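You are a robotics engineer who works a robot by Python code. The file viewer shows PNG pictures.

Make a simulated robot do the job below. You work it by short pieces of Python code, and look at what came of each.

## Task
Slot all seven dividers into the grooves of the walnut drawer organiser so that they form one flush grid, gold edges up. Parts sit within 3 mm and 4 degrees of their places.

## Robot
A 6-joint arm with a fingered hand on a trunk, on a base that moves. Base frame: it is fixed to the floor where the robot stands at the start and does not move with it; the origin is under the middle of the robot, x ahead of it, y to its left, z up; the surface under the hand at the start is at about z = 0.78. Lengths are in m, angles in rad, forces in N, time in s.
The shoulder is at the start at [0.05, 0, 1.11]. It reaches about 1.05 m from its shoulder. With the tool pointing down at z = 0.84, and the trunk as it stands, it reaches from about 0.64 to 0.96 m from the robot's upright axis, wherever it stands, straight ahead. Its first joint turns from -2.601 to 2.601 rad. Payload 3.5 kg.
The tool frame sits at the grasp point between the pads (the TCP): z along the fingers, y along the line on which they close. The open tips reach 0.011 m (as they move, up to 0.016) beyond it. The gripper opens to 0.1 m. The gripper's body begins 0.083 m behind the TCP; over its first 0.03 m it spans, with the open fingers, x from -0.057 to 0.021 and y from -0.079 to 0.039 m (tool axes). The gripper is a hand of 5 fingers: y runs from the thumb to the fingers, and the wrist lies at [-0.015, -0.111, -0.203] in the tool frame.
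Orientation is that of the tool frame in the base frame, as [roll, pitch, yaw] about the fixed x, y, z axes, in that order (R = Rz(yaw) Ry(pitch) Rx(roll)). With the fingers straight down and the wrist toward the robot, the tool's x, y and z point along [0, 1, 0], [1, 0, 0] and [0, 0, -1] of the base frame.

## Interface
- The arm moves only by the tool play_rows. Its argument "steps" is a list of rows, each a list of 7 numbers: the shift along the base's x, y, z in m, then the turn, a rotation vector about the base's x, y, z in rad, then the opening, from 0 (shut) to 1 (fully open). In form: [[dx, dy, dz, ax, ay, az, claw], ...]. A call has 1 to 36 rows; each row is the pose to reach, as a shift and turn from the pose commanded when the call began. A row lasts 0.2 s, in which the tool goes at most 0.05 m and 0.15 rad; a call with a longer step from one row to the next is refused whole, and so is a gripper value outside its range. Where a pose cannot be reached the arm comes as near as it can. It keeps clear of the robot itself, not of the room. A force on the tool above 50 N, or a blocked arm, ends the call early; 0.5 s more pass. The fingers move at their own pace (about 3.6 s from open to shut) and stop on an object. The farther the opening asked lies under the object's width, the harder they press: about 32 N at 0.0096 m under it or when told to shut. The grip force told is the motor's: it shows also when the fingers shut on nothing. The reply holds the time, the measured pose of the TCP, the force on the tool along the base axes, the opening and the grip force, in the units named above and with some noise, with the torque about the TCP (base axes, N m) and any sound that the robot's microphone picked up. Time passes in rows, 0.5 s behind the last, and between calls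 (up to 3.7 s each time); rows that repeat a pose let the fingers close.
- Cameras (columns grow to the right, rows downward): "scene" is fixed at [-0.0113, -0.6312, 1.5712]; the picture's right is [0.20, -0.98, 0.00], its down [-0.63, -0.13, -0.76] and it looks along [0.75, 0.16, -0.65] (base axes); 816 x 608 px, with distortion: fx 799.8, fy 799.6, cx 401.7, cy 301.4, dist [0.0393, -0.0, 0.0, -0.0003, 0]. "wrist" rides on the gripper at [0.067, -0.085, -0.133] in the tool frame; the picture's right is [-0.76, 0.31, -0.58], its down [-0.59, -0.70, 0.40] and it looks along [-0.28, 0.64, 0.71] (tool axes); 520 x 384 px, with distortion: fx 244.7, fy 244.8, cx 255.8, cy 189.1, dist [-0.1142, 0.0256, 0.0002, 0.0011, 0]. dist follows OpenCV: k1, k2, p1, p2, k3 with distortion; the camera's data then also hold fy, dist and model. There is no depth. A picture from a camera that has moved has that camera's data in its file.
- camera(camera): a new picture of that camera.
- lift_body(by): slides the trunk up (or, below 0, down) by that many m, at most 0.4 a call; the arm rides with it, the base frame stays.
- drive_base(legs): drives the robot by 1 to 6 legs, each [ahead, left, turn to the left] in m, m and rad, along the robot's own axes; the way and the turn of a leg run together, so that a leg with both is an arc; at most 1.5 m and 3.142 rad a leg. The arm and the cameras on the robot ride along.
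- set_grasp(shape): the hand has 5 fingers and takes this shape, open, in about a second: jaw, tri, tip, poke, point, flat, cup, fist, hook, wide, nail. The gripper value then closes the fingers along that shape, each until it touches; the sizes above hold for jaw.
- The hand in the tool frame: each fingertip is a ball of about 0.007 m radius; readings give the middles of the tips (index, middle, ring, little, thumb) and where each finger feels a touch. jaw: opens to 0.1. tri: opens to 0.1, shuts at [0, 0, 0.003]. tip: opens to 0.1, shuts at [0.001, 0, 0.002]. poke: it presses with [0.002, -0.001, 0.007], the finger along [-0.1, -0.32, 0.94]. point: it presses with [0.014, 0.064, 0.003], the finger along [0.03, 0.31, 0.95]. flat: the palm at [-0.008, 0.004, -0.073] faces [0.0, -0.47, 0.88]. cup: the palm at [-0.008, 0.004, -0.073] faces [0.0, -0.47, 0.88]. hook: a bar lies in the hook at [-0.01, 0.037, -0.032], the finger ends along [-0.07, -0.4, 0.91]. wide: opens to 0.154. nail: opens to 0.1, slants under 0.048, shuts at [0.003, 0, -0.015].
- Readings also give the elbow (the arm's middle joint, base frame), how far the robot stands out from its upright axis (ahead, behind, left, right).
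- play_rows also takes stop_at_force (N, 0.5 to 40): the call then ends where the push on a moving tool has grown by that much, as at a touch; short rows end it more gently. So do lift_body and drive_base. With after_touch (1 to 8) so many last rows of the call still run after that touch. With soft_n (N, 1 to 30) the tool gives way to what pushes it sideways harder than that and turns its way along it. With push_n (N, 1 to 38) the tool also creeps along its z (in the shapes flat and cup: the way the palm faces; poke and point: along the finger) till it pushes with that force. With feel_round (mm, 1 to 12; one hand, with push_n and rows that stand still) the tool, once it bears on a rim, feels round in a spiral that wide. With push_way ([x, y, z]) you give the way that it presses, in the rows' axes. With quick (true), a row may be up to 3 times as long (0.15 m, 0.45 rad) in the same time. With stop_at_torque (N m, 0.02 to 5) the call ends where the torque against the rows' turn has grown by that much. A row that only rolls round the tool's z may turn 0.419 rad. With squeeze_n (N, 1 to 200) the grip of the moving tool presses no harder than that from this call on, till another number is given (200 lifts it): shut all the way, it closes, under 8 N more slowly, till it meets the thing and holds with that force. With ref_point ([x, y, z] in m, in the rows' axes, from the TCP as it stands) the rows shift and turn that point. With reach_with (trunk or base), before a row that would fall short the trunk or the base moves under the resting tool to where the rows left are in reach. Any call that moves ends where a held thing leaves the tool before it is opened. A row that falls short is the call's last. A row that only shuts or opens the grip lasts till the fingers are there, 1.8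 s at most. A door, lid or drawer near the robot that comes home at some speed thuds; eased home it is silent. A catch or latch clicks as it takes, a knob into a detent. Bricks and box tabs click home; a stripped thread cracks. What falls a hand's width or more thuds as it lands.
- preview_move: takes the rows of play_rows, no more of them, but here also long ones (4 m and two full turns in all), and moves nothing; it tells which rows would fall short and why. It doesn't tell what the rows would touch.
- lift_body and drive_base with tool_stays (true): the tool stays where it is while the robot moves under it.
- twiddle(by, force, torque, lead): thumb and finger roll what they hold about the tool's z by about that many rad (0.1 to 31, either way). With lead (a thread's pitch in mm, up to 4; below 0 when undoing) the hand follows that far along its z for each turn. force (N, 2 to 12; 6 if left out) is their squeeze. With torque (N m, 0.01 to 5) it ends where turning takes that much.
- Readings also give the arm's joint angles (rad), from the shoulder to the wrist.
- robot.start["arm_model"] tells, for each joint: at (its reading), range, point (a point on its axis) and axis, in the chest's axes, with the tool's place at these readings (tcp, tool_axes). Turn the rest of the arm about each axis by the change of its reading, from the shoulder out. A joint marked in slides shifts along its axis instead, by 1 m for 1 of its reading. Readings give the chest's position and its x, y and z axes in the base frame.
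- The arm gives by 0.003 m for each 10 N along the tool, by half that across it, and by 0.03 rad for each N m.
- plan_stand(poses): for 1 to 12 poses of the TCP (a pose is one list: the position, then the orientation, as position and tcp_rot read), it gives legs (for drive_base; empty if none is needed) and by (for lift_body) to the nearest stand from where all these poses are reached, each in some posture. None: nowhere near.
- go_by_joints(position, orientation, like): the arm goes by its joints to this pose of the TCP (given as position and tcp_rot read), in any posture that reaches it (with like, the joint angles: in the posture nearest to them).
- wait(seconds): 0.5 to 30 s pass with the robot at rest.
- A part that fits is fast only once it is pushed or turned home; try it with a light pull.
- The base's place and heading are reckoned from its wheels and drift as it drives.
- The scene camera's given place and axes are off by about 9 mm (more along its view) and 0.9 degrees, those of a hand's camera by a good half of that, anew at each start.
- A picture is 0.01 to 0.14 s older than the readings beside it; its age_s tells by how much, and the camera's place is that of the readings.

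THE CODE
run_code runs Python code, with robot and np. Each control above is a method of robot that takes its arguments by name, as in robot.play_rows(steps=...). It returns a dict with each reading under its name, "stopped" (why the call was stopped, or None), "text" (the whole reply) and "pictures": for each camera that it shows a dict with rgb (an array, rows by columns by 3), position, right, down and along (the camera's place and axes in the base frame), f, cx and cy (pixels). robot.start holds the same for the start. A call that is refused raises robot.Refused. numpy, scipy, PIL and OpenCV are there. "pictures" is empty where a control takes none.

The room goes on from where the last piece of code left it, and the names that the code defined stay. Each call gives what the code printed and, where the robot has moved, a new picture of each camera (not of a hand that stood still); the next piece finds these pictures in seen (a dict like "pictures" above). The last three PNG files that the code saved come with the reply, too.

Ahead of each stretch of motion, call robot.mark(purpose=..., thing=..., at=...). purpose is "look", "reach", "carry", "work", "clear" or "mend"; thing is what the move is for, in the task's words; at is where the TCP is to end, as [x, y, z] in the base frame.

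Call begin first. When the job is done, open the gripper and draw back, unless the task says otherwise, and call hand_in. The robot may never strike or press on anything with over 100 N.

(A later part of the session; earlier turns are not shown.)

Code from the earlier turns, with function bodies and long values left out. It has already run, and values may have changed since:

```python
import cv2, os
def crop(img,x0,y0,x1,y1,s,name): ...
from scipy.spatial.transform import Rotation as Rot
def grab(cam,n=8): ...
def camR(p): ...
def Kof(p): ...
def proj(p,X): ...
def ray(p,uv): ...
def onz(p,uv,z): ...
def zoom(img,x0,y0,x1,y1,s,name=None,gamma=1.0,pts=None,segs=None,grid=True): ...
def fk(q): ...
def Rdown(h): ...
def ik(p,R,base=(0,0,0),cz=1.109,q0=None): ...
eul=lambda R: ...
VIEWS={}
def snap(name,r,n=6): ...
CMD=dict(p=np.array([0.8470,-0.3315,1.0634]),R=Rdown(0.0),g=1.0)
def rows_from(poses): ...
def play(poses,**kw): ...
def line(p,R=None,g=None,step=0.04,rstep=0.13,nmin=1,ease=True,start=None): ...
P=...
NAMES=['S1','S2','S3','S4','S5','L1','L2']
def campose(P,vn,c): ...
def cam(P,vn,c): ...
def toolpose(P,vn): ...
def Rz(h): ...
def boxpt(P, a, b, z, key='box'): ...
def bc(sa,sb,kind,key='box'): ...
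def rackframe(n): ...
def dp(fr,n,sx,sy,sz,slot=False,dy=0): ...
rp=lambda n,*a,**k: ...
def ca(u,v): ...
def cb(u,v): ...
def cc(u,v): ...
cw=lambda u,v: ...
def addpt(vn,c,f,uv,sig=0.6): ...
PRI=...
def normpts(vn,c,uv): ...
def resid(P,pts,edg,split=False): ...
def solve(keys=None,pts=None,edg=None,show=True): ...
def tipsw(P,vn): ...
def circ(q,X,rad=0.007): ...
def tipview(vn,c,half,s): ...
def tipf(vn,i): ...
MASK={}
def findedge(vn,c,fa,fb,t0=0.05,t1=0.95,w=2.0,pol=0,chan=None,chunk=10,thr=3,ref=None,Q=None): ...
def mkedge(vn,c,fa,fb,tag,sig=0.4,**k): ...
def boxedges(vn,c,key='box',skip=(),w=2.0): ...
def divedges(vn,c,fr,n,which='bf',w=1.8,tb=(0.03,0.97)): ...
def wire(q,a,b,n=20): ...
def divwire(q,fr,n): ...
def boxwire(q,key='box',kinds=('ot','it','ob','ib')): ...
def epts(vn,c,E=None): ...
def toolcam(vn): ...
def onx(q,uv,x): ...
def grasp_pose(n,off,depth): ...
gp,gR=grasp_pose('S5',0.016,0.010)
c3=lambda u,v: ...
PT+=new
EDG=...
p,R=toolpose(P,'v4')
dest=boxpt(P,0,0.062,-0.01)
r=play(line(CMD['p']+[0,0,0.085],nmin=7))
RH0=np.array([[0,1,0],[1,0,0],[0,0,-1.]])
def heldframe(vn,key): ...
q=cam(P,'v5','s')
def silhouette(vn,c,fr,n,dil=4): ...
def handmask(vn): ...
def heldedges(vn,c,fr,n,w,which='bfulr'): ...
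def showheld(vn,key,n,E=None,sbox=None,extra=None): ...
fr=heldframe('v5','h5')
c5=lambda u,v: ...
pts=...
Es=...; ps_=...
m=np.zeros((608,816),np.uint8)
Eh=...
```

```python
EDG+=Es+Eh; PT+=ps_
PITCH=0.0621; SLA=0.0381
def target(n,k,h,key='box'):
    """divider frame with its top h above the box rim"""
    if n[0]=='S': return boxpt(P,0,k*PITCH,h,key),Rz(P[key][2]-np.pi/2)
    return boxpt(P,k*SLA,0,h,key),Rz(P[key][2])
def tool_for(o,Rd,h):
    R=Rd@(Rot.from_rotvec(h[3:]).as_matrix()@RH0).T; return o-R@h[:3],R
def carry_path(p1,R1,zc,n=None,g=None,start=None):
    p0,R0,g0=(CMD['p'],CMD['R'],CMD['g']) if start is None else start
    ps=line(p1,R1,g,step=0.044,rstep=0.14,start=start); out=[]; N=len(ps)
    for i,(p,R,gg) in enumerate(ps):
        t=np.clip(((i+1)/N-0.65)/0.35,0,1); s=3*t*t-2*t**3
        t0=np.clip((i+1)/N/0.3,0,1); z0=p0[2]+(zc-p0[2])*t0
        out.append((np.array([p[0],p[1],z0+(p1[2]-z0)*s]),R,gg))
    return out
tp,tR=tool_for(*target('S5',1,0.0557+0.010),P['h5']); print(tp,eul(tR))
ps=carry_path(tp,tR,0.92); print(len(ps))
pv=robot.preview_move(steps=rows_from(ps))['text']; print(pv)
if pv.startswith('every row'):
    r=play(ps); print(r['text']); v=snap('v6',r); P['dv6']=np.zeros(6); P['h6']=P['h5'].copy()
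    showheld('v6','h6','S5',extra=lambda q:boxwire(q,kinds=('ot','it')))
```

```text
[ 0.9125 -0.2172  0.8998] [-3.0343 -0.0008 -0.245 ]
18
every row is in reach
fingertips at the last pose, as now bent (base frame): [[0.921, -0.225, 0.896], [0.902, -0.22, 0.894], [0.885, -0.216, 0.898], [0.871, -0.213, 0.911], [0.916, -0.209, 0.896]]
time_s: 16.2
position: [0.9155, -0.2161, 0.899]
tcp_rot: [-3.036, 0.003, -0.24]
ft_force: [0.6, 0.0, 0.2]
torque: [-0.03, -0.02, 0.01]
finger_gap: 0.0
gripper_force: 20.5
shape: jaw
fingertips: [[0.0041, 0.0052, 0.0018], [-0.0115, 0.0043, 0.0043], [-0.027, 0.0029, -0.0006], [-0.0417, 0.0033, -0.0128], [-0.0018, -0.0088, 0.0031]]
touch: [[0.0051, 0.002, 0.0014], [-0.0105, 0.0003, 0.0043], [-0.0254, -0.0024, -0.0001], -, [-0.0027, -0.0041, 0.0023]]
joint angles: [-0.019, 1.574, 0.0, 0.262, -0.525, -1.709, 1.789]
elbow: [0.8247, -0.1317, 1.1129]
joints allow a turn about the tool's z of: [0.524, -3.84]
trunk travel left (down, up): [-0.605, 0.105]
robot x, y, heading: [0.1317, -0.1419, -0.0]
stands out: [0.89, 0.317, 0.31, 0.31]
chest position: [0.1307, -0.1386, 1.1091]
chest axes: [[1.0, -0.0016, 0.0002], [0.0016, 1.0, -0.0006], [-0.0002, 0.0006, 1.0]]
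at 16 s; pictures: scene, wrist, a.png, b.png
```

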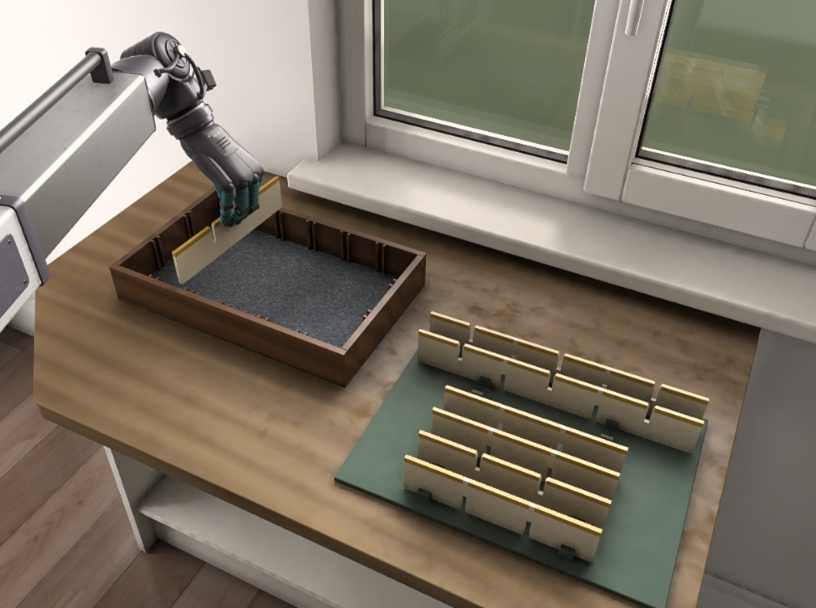

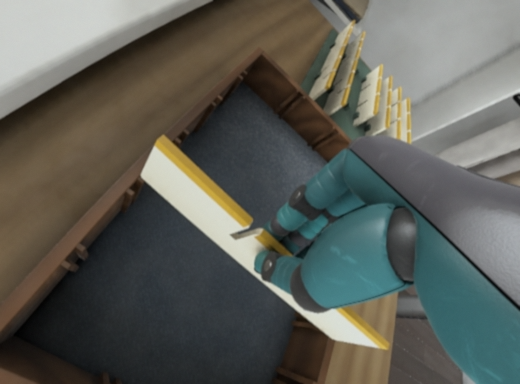

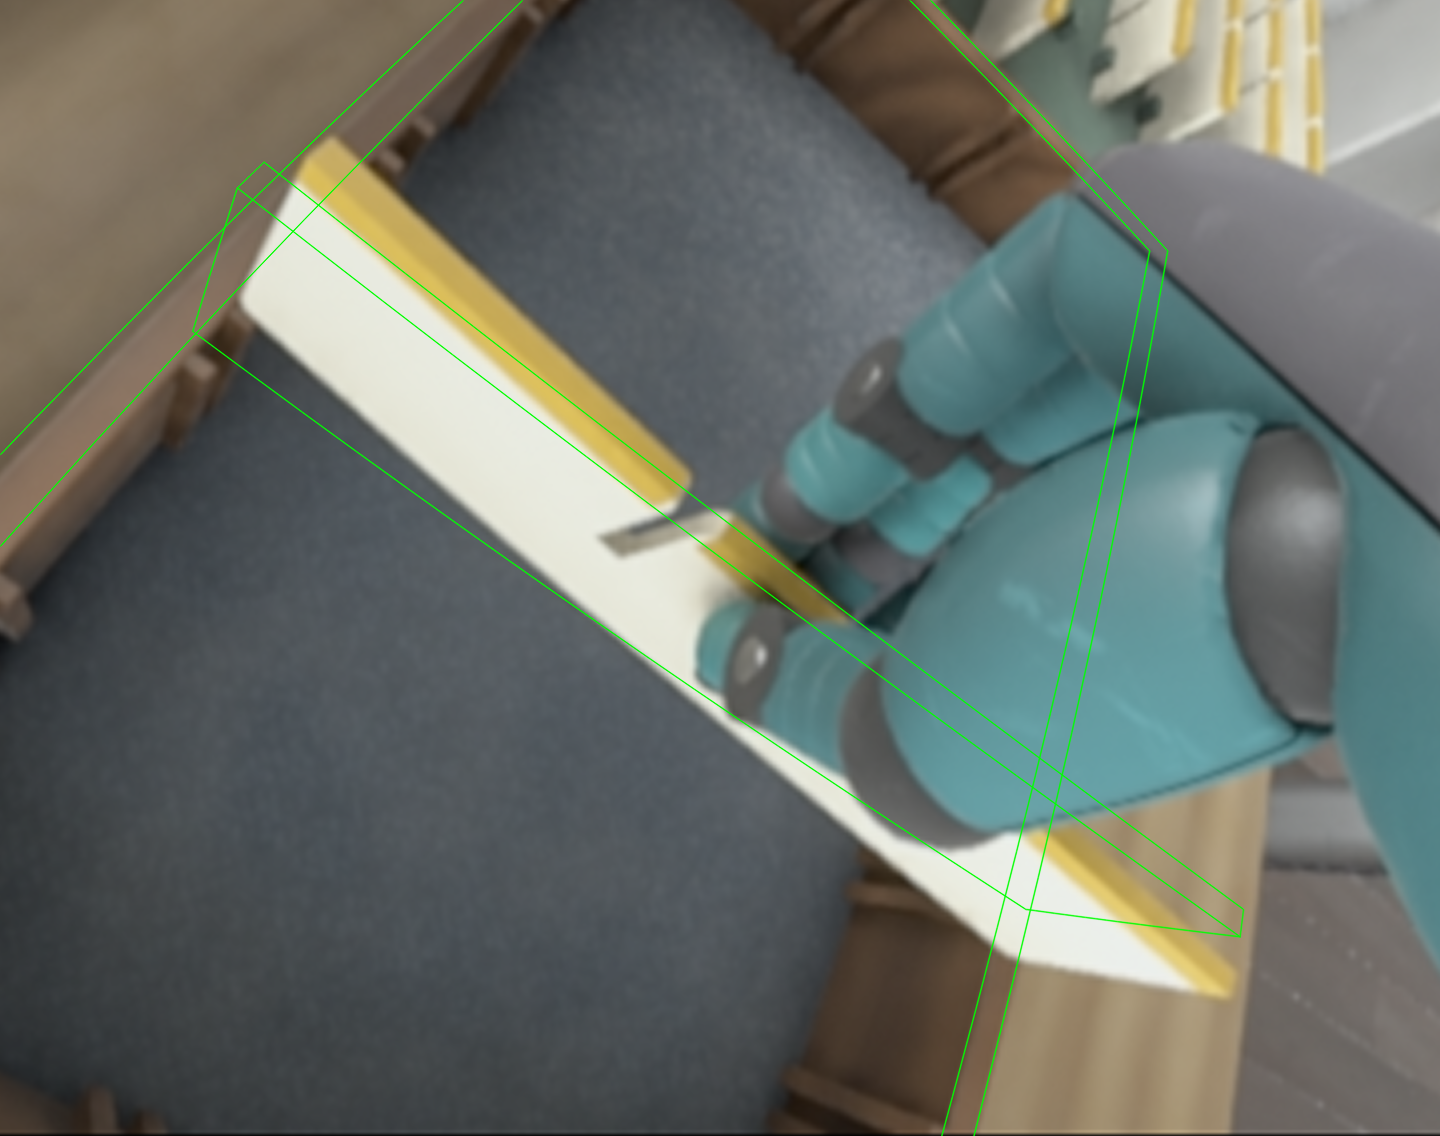

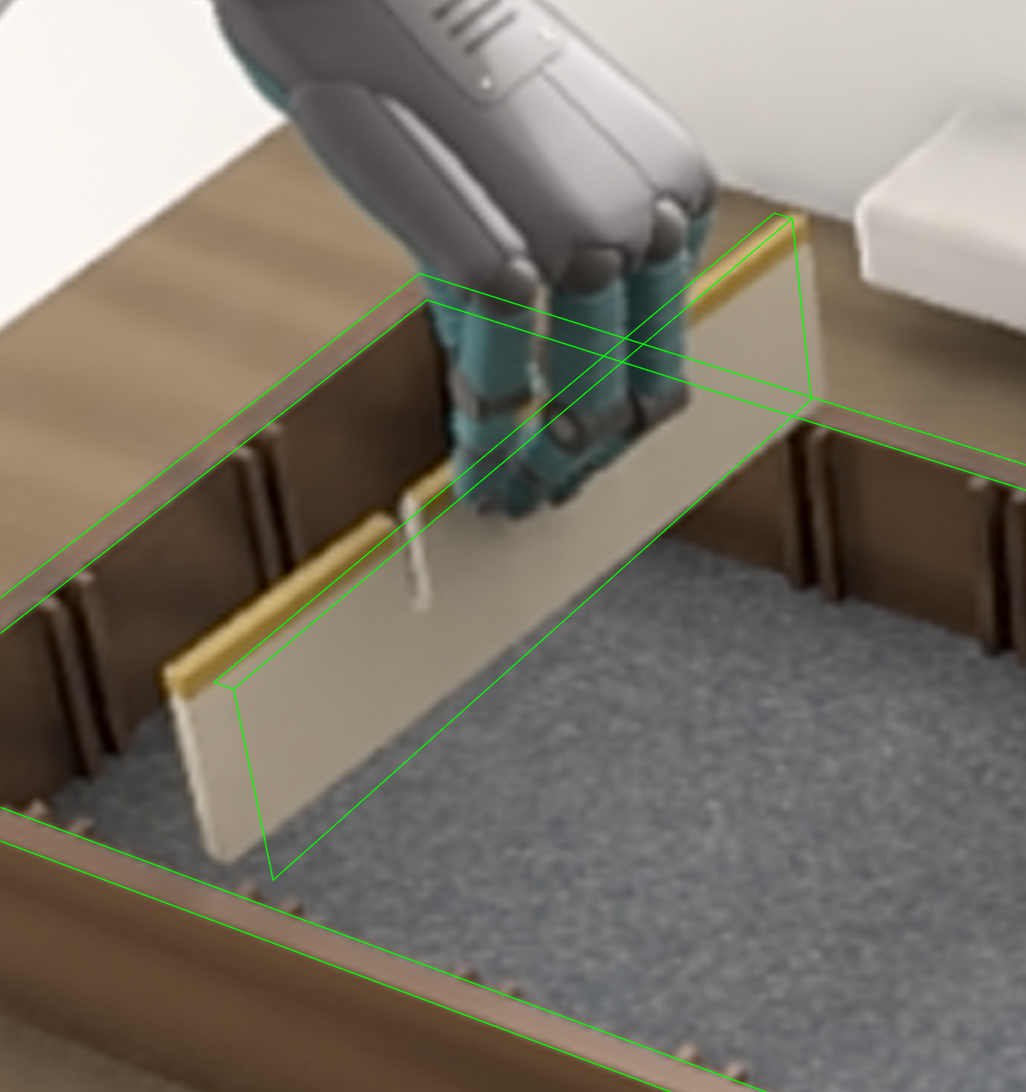

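```python
fr=heldframe('v6','h6')
pts=[('v6','w',dp(fr,'S5',*a),c5(*uv),1) for a,uv in [((-1,1,0),(308,156)),((-1,1,1),(240,299)),((-1,-1,0),(1233,1000)),((-1,-1,1),(1012,958))]]
solve(['h6'],pts,[],False)
MASK['v6','w']=handmask('v6')
for w in (3,1.5):
    Eh=heldedges('v6','w',fr,'S5',w,'bulr'); solve(['h6'],[],Eh,w<2)
r=robot.wait(seconds=1.0); print(r['text']); v=snap('v7',r); P['dv7']=np.zeros(6); P['h7']=P['h6'].copy()
fr=heldframe('v7','h7')
for w in (4,1.5):
    Eh7=heldedges('v7','w',fr,'S5',w,'bulr'); solve(['h7'],[],Eh7,w<2)
showheld('v7','h7','S5',Eh7)
for vn in ('v6','v7'):
    p,R=toolpose(P,vn); print(p,eul(R))
```

```text
rms 0.25125653506695167
h6 [-0.0184 -0.0047 -0.0088 -0.0999  0.0277  0.1127] +- [0.0003 0.0003 0.0004 0.0027 0.0039 0.0023]
time_s: 17.2
position: [0.9155, -0.2165, 0.8988]
tcp_rot: [-3.039, 0.003, -0.249]
ft_force: [-0.5, 0.5, 0.2]
mean force: [0.34, -0.15, -0.3]
torque: [0.04, -0.03, -0.04]
finger_gap: 0.0
gripper_force: 19.6
shape: jaw
fingertips: [[0.0041, 0.0052, 0.0018], [-0.0092, 0.0058, 0.004], [-0.027, 0.0029, -0.0006], [-0.0417, 0.0033, -0.0128], [0.0003, -0.0089, 0.0037]]
touch: [[0.0041, 0.0027, 0.0021], [-0.008, 0.0015, 0.0037], [-0.0262, -0.0027, -0.0015], -, [-0.0005, -0.0037, 0.0035]]
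joint angles: [-0.017, 1.574, 0.0, 0.264, -0.525, -1.712, 1.798]
elbow: [0.8238, -0.1286, 1.1136]
trunk travel left (down, up): [-0.605, 0.105]
robot x, y, heading: [0.1317, -0.1419, -0.0]
stands out: [0.89, 0.317, 0.31, 0.31]
chest position: [0.1307, -0.1386, 1.1091]
chest axes: [[1.0, -0.0016, 0.0002], [0.0016, 1.0, -0.0006], [-0.0002, 0.0006, 1.0]]
rms 0.27178370408475944
h7 [-0.0122  0.0105  0.0172 -0.0792  0.0473  0.157 ] +- [0.003  0.0109 0.0131 0.0603 0.0149 0.0082]
[ 0.9127 -0.2177  0.8979] [-3.0367  0.0012 -0.2389]
[ 0.914  -0.2181  0.8975] [-3.0373  0.     -0.2499]
at 17 s; pictures: scene, wrist, a.png, b.png
```

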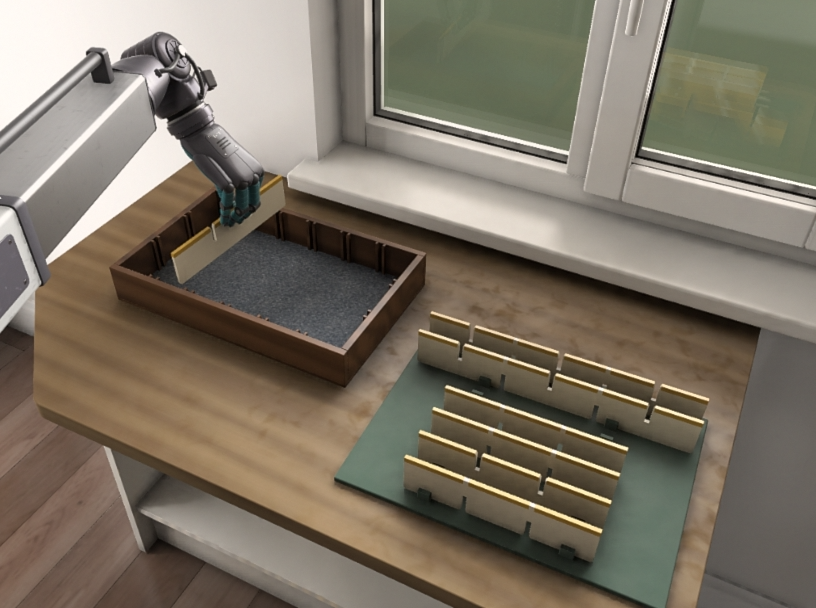

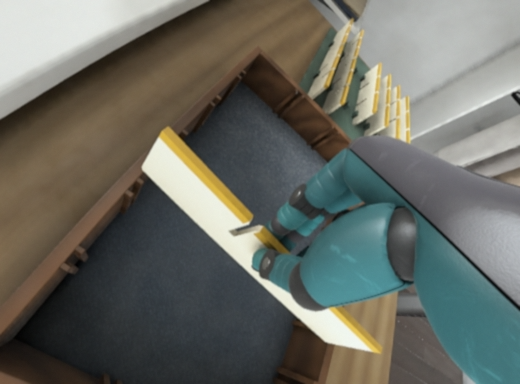

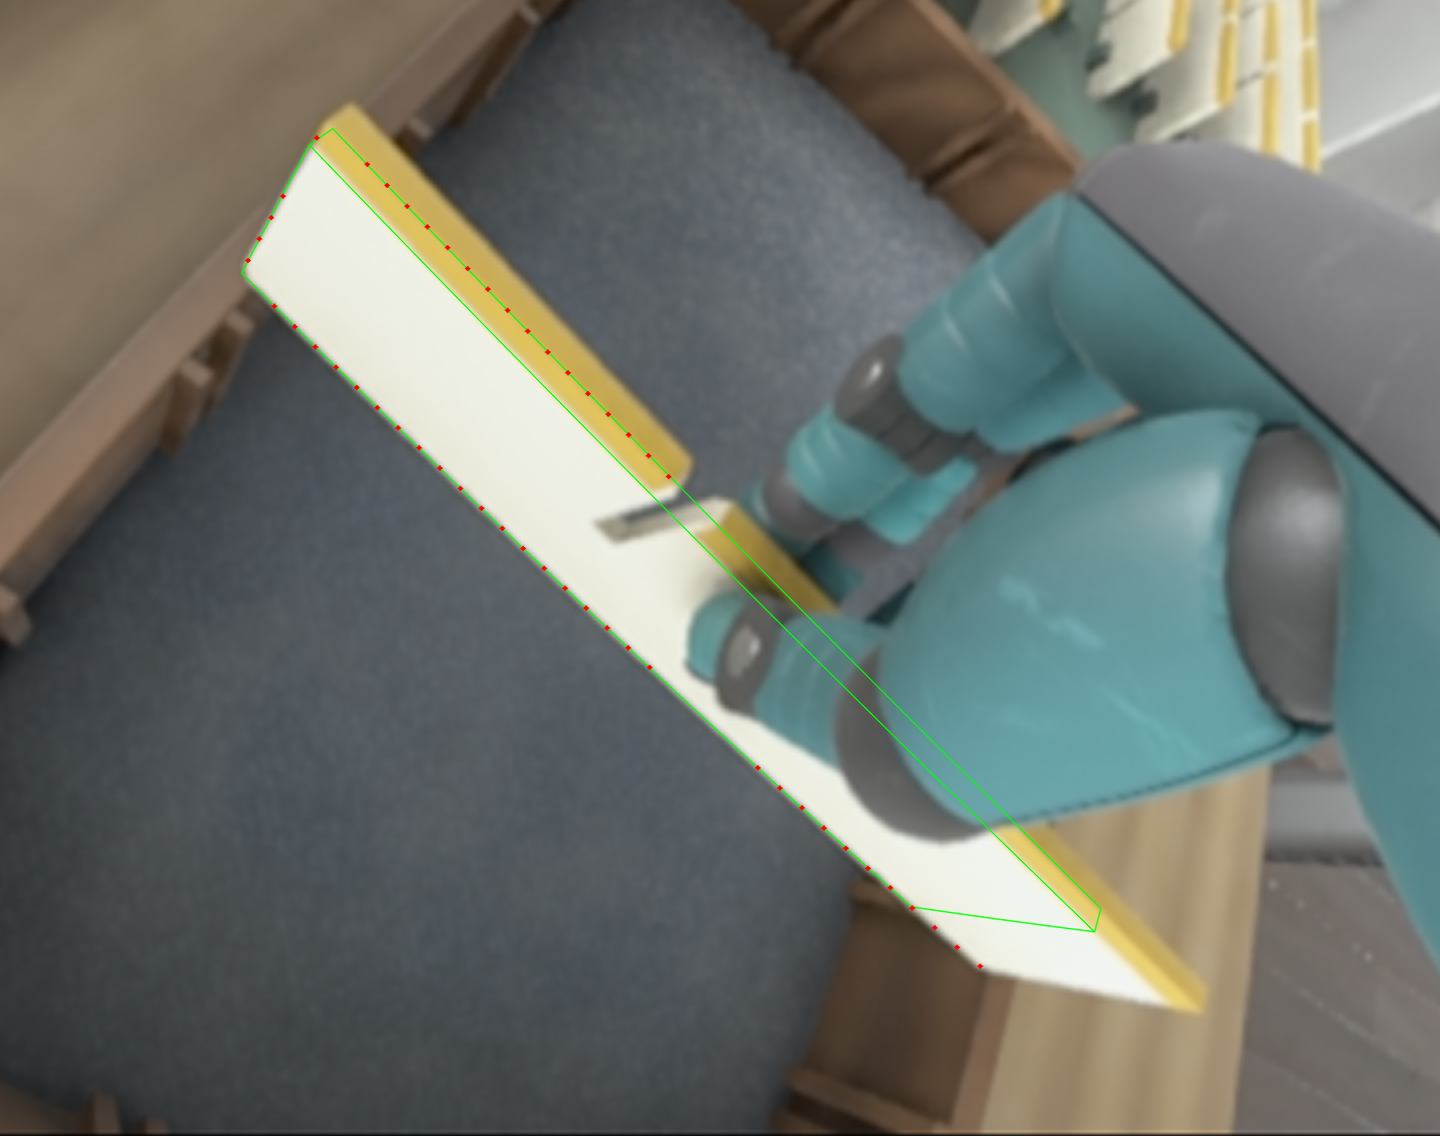

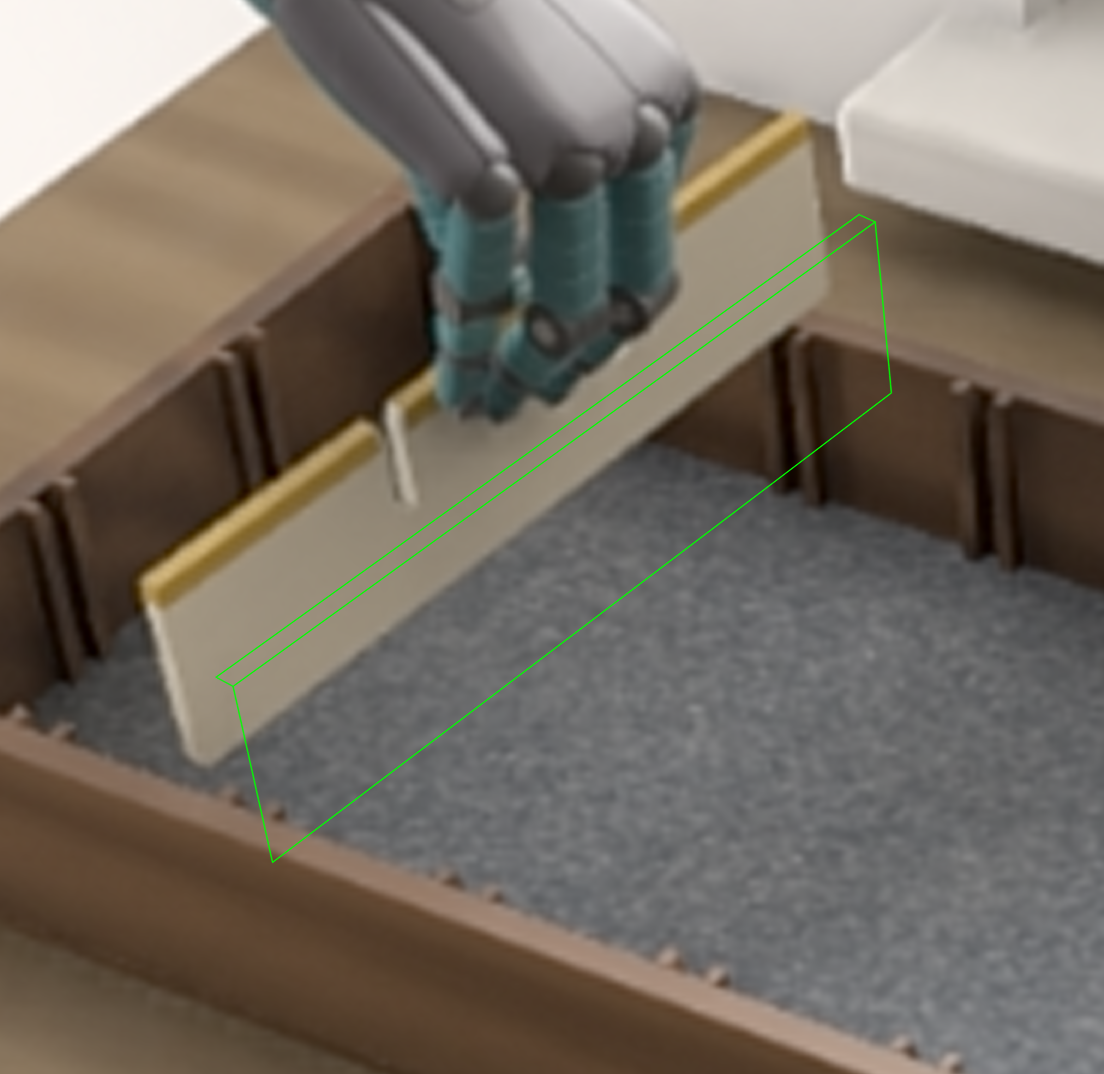

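```python
def track(vn,key,n,ws=(12,8,4,2,1.5),which='bulr'):
    fr=heldframe(vn,key); MASK[vn,'w']=handmask(vn)
    for w in ws:
        PRI[key]=(P[key].copy(),np.array([.003,.002,.002,.05,.05,.1]))
        E=heldedges(vn,'w',fr,n,w,which); solve([key],[],E,False)
    del PRI[key]
    print(key,P[key],'rms',np.sqrt(np.mean(resid(P,[],E)**2)).round(2),sorted(set(e[6] for e in E))); return E
P['h7']=P['h6'].copy(); Eh7=track('v7','h7','S5')
NV=[7]
def newview(r,held=True):
    NV[0]+=1; i=NV[0]; vn='v%d'%i; snap(vn,r); P['d'+vn]=np.zeros(6)
    if held: P['h%d'%i]=P['h%d'%(i-1)].copy() if 'h%d'%(i-1) in P else H0.copy()
    p,R=toolpose(P,vn); print(vn,'tool',p,eul(R),'cmd',CMD['p'],eul(CMD['R']))
    return vn,'h%d'%i
def brief(r):
    print({k:r[k] for k in ('time_s','stopped','position','tcp_rot','ft_force','mean force','torque','finger_gap','gripper_force','fingertips','touch','sound') if k in r})
    ex=[l for l in r['text'].split('\n') if l.split(':')[0] not in ('time_s','position','tcp_rot','ft_force','mean force','torque','finger_gap','gripper_force','fingertips','touch','shape','joint angles','elbow','trunk travel left (down, up)','robot x, y, heading','stands out','chest position','chest axes',"joints allow a turn about the tool's z of")]
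    if ex: print('>>',ex)
for i in range(2):
    r=robot.wait(seconds=1.0); brief(r); vn,hk=newview(r); E=track(vn,hk,'S5')
showheld(vn,hk,'S5',E)
```

```text
h7 [-0.017  -0.0046 -0.0082 -0.0911  0.0642  0.1485] rms 0.33 ['hback', 'hbot', 'hendl', 'hendr', 'htipl', 'htipr']
{'time_s': 18.2, 'stopped': None, 'position': [0.9155, -0.2165, 0.8988], 'tcp_rot': [-3.039, 0.003, -0.249], 'ft_force': [0.2, -0.3, 0.1], 'mean force': [0.13, -0.08, -0.68], 'torque': [-0.04, -0.02, -0.06], 'finger_gap': 0.0, 'gripper_force': 20.1, 'fingertips': [[0.0041, 0.0052, 0.0018], [-0.0078, 0.0047, 0.0039], [-0.027, 0.0029, -0.0006], [-0.0417, 0.0033, -0.0128], [0.0003, -0.0089, 0.0037]], 'touch': [[0.0037, 0.0023, 0.0019], [-0.0073, 0.0009, 0.0039], [-0.0261, -0.003, -0.0015], None, [-0.0014, -0.0046, 0.003]]}
v8 tool [ 0.914  -0.2181  0.8975] [-3.0373 -0.     -0.2498] cmd [ 0.9125 -0.2172  0.8998] [-3.0343 -0.0008 -0.245 ]
h8 [-0.0168 -0.0046 -0.0081 -0.0913  0.0669  0.1485] rms 0.27 ['hback', 'hbot', 'hendl', 'hendr', 'htipl', 'htipr']
{'time_s': 19.2, 'stopped': None, 'position': [0.9155, -0.2165, 0.8988], 'tcp_rot': [-3.039, 0.003, -0.249], 'ft_force': [0.5, -0.4, -0.9], 'mean force': [-0.02, -0.12, -0.46], 'torque': [-0.03, 0.0, -0.02], 'finger_gap': 0.0, 'gripper_force': 19.9, 'fingertips': [[0.0061, 0.0068, 0.0019], [-0.0133, 0.0035, 0.0032], [-0.0275, 0.0016, -0.0014], [-0.0417, 0.0033, -0.0128], [0.0012, -0.0083, 0.004]], 'touch': [[0.0068, 0.0027, 0.0022], [-0.0116, -0.0008, 0.0029], None, None, [-0.0001, -0.0049, 0.0033]]}
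v9 tool [ 0.914  -0.2181  0.8975] [-3.0373  0.0001 -0.2499] cmd [ 0.9125 -0.2172  0.8998] [-3.0343 -0.0008 -0.245 ]
h9 [-0.0202 -0.0119 -0.0115 -0.1612  0.1434  0.1646] rms 1.98 ['hback', 'hbot', 'hendl', 'hendr']
at 19 s; pictures: scene, wrist, a.png, b.png
```

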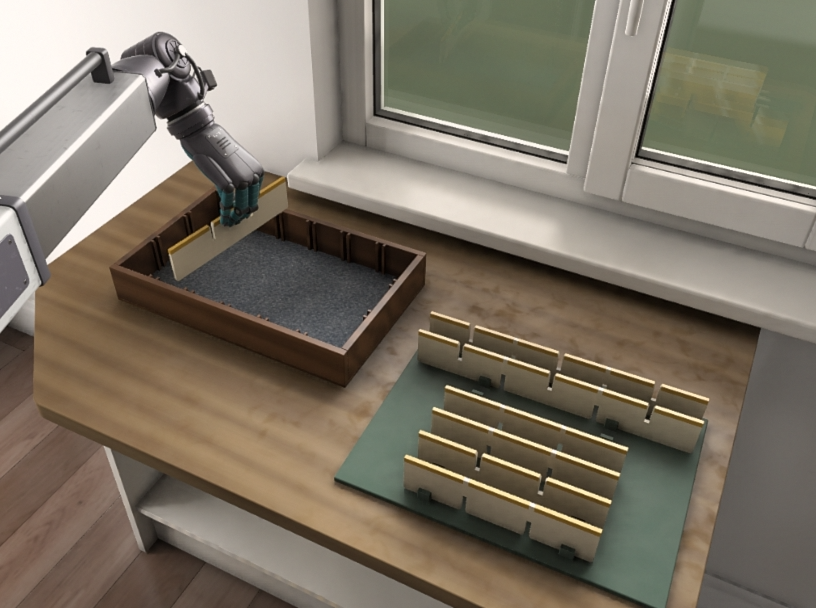

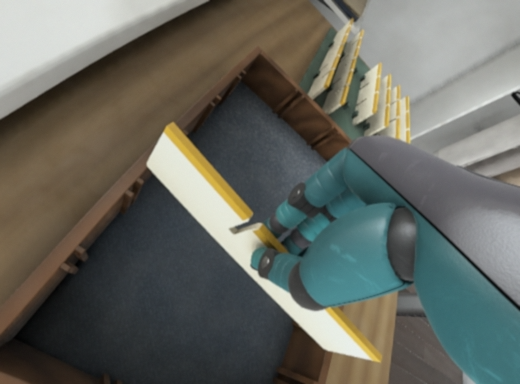

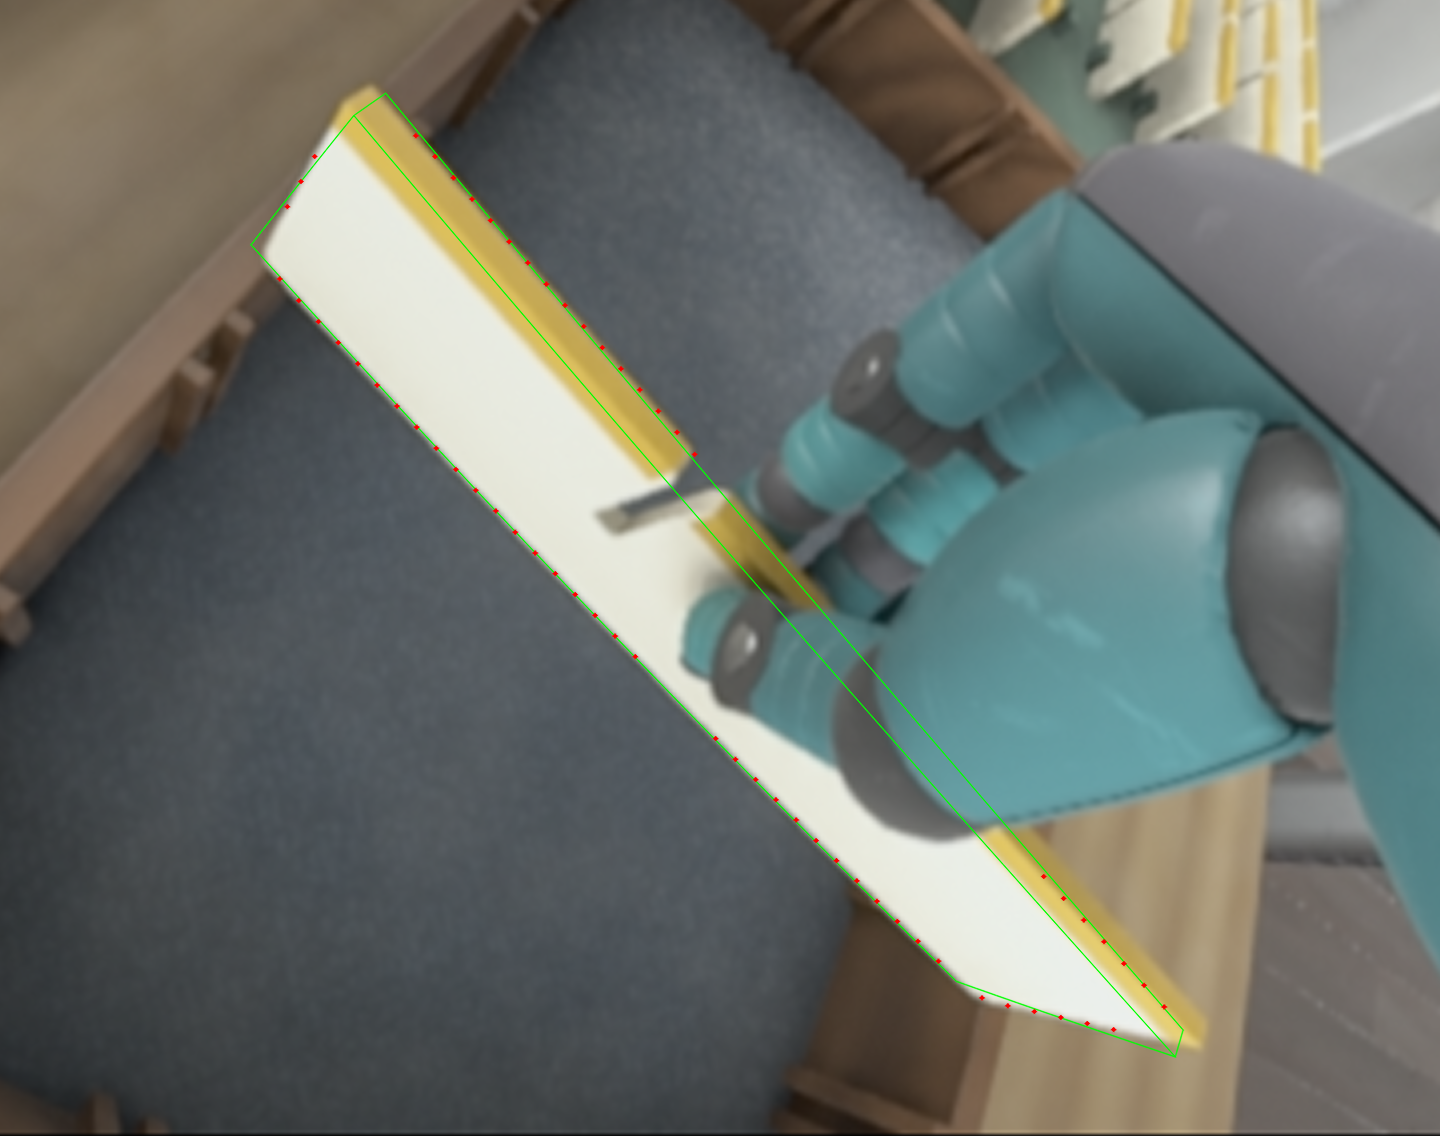

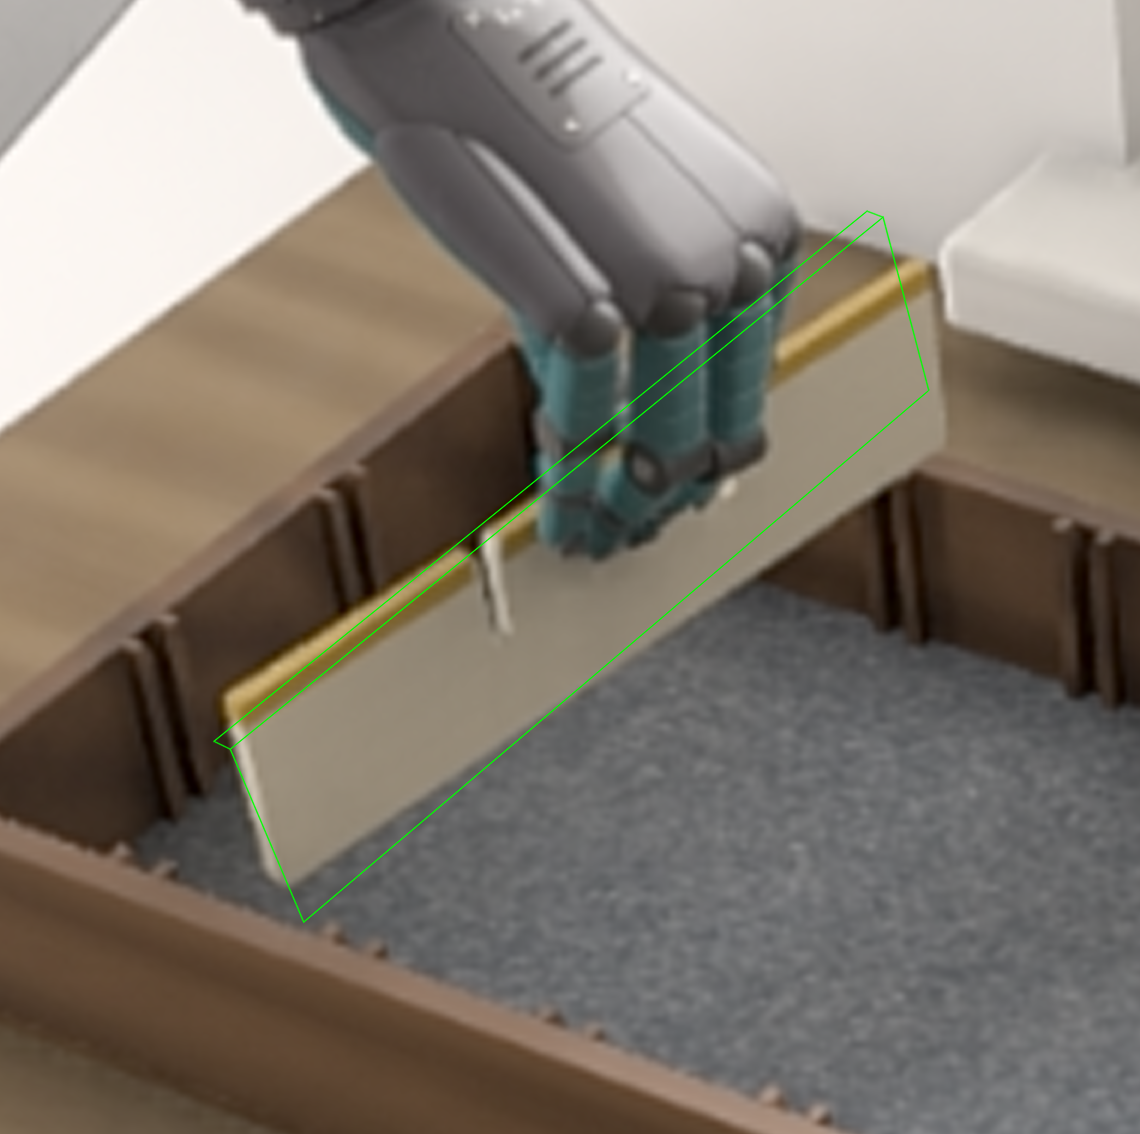

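```python
def track(vn,key,n,ws=((12,'ulr'),(8,'ulr'),(5,'bulr'),(2.5,'bulr'),(1.5,'bulr'))):
    fr=heldframe(vn,key); MASK[vn,'w']=handmask(vn); h0=P[key].copy()
    for w,which in ws:
        PRI[key]=(h0,np.array([.001,.0005,.0005,.03,.05,.1])*(1 if w>3 else 5))
        E=heldedges(vn,'w',fr,n,w,which); solve([key],[],E,False)
    del PRI[key]
    print(key,P[key],'rms',np.sqrt(np.mean(resid(P,[],E)**2)).round(2),sorted(set(e[6] for e in E))); return E
P['h9']=P['h8'].copy(); E=track('v9','h9','S5')
for i in range(2):
    r=robot.wait(seconds=1.0); brief(r); vn,hk=newview(r); E=track(vn,hk,'S5')
showheld(vn,hk,'S5',E)
```

```text
h9 [-0.0157 -0.0053 -0.0084 -0.0872  0.0503  0.2051] rms 0.31 ['hback', 'hbot', 'hendl', 'hendr', 'htipl', 'htipr']
{'time_s': 20.2, 'stopped': None, 'position': [0.9155, -0.2165, 0.8988], 'tcp_rot': [-3.039, 0.003, -0.249], 'ft_force': [0.6, 0.2, -0.7], 'mean force': [-0.01, -0.22, -0.4], 'torque': [-0.02, -0.01, -0.03], 'finger_gap': 0.0, 'gripper_force': 19.9, 'fingertips': [[0.0061, 0.0068, 0.0019], [-0.0093, 0.0037, 0.0035], [-0.0275, 0.002, -0.0009], [-0.0417, 0.0033, -0.0128], [0.0012, -0.0083, 0.004]], 'touch': [[0.0074, 0.0018, 0.0021], [-0.008, -0.0003, 0.004], [-0.0268, -0.0021, -0.0006], None, [0.0002, -0.0043, 0.0022]]}
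v10 tool [ 0.914  -0.2181  0.8975] [-3.0372  0.0001 -0.2498] cmd [ 0.9125 -0.2172  0.8998] [-3.0343 -0.0008 -0.245 ]
h10 [-0.0156 -0.0045 -0.0079 -0.0765  0.0791  0.1638] rms 0.22 ['hback', 'hbot', 'hendl', 'hendr', 'htipl', 'htipr']
{'time_s': 21.2, 'stopped': None, 'position': [0.9155, -0.2165, 0.8988], 'tcp_rot': [-3.039, 0.003, -0.249], 'ft_force': [-0.1, -0.7, -0.1], 'mean force': [-0.23, 0.09, -0.29], 'torque': [0.0, -0.01, 0.04], 'finger_gap': 0.0, 'gripper_force': 19.7, 'fingertips': [[0.0061, 0.0068, 0.0019], [-0.0093, 0.0037, 0.0035], [-0.0275, 0.002, -0.0009], [-0.0417, 0.0033, -0.0128], [0.0012, -0.0083, 0.004]], 'touch': [[0.0076, 0.002, 0.002], [-0.0089, 0.0003, 0.0036], [-0.0271, -0.0029, -0.0007], None, [-0.0001, -0.0042, 0.0032]]}
v11 tool [ 0.914  -0.2181  0.8975] [-3.0373  0.     -0.2498] cmd [ 0.9125 -0.2172  0.8998] [-3.0343 -0.0008 -0.245 ]
h11 [-0.0156 -0.0046 -0.0079 -0.0767  0.0791  0.1638] rms 0.22 ['hback', 'hbot', 'hendl', 'hendr', 'htipl', 'htipr']
at 21 s; pictures: scene, wrist, a.png, b.png
```

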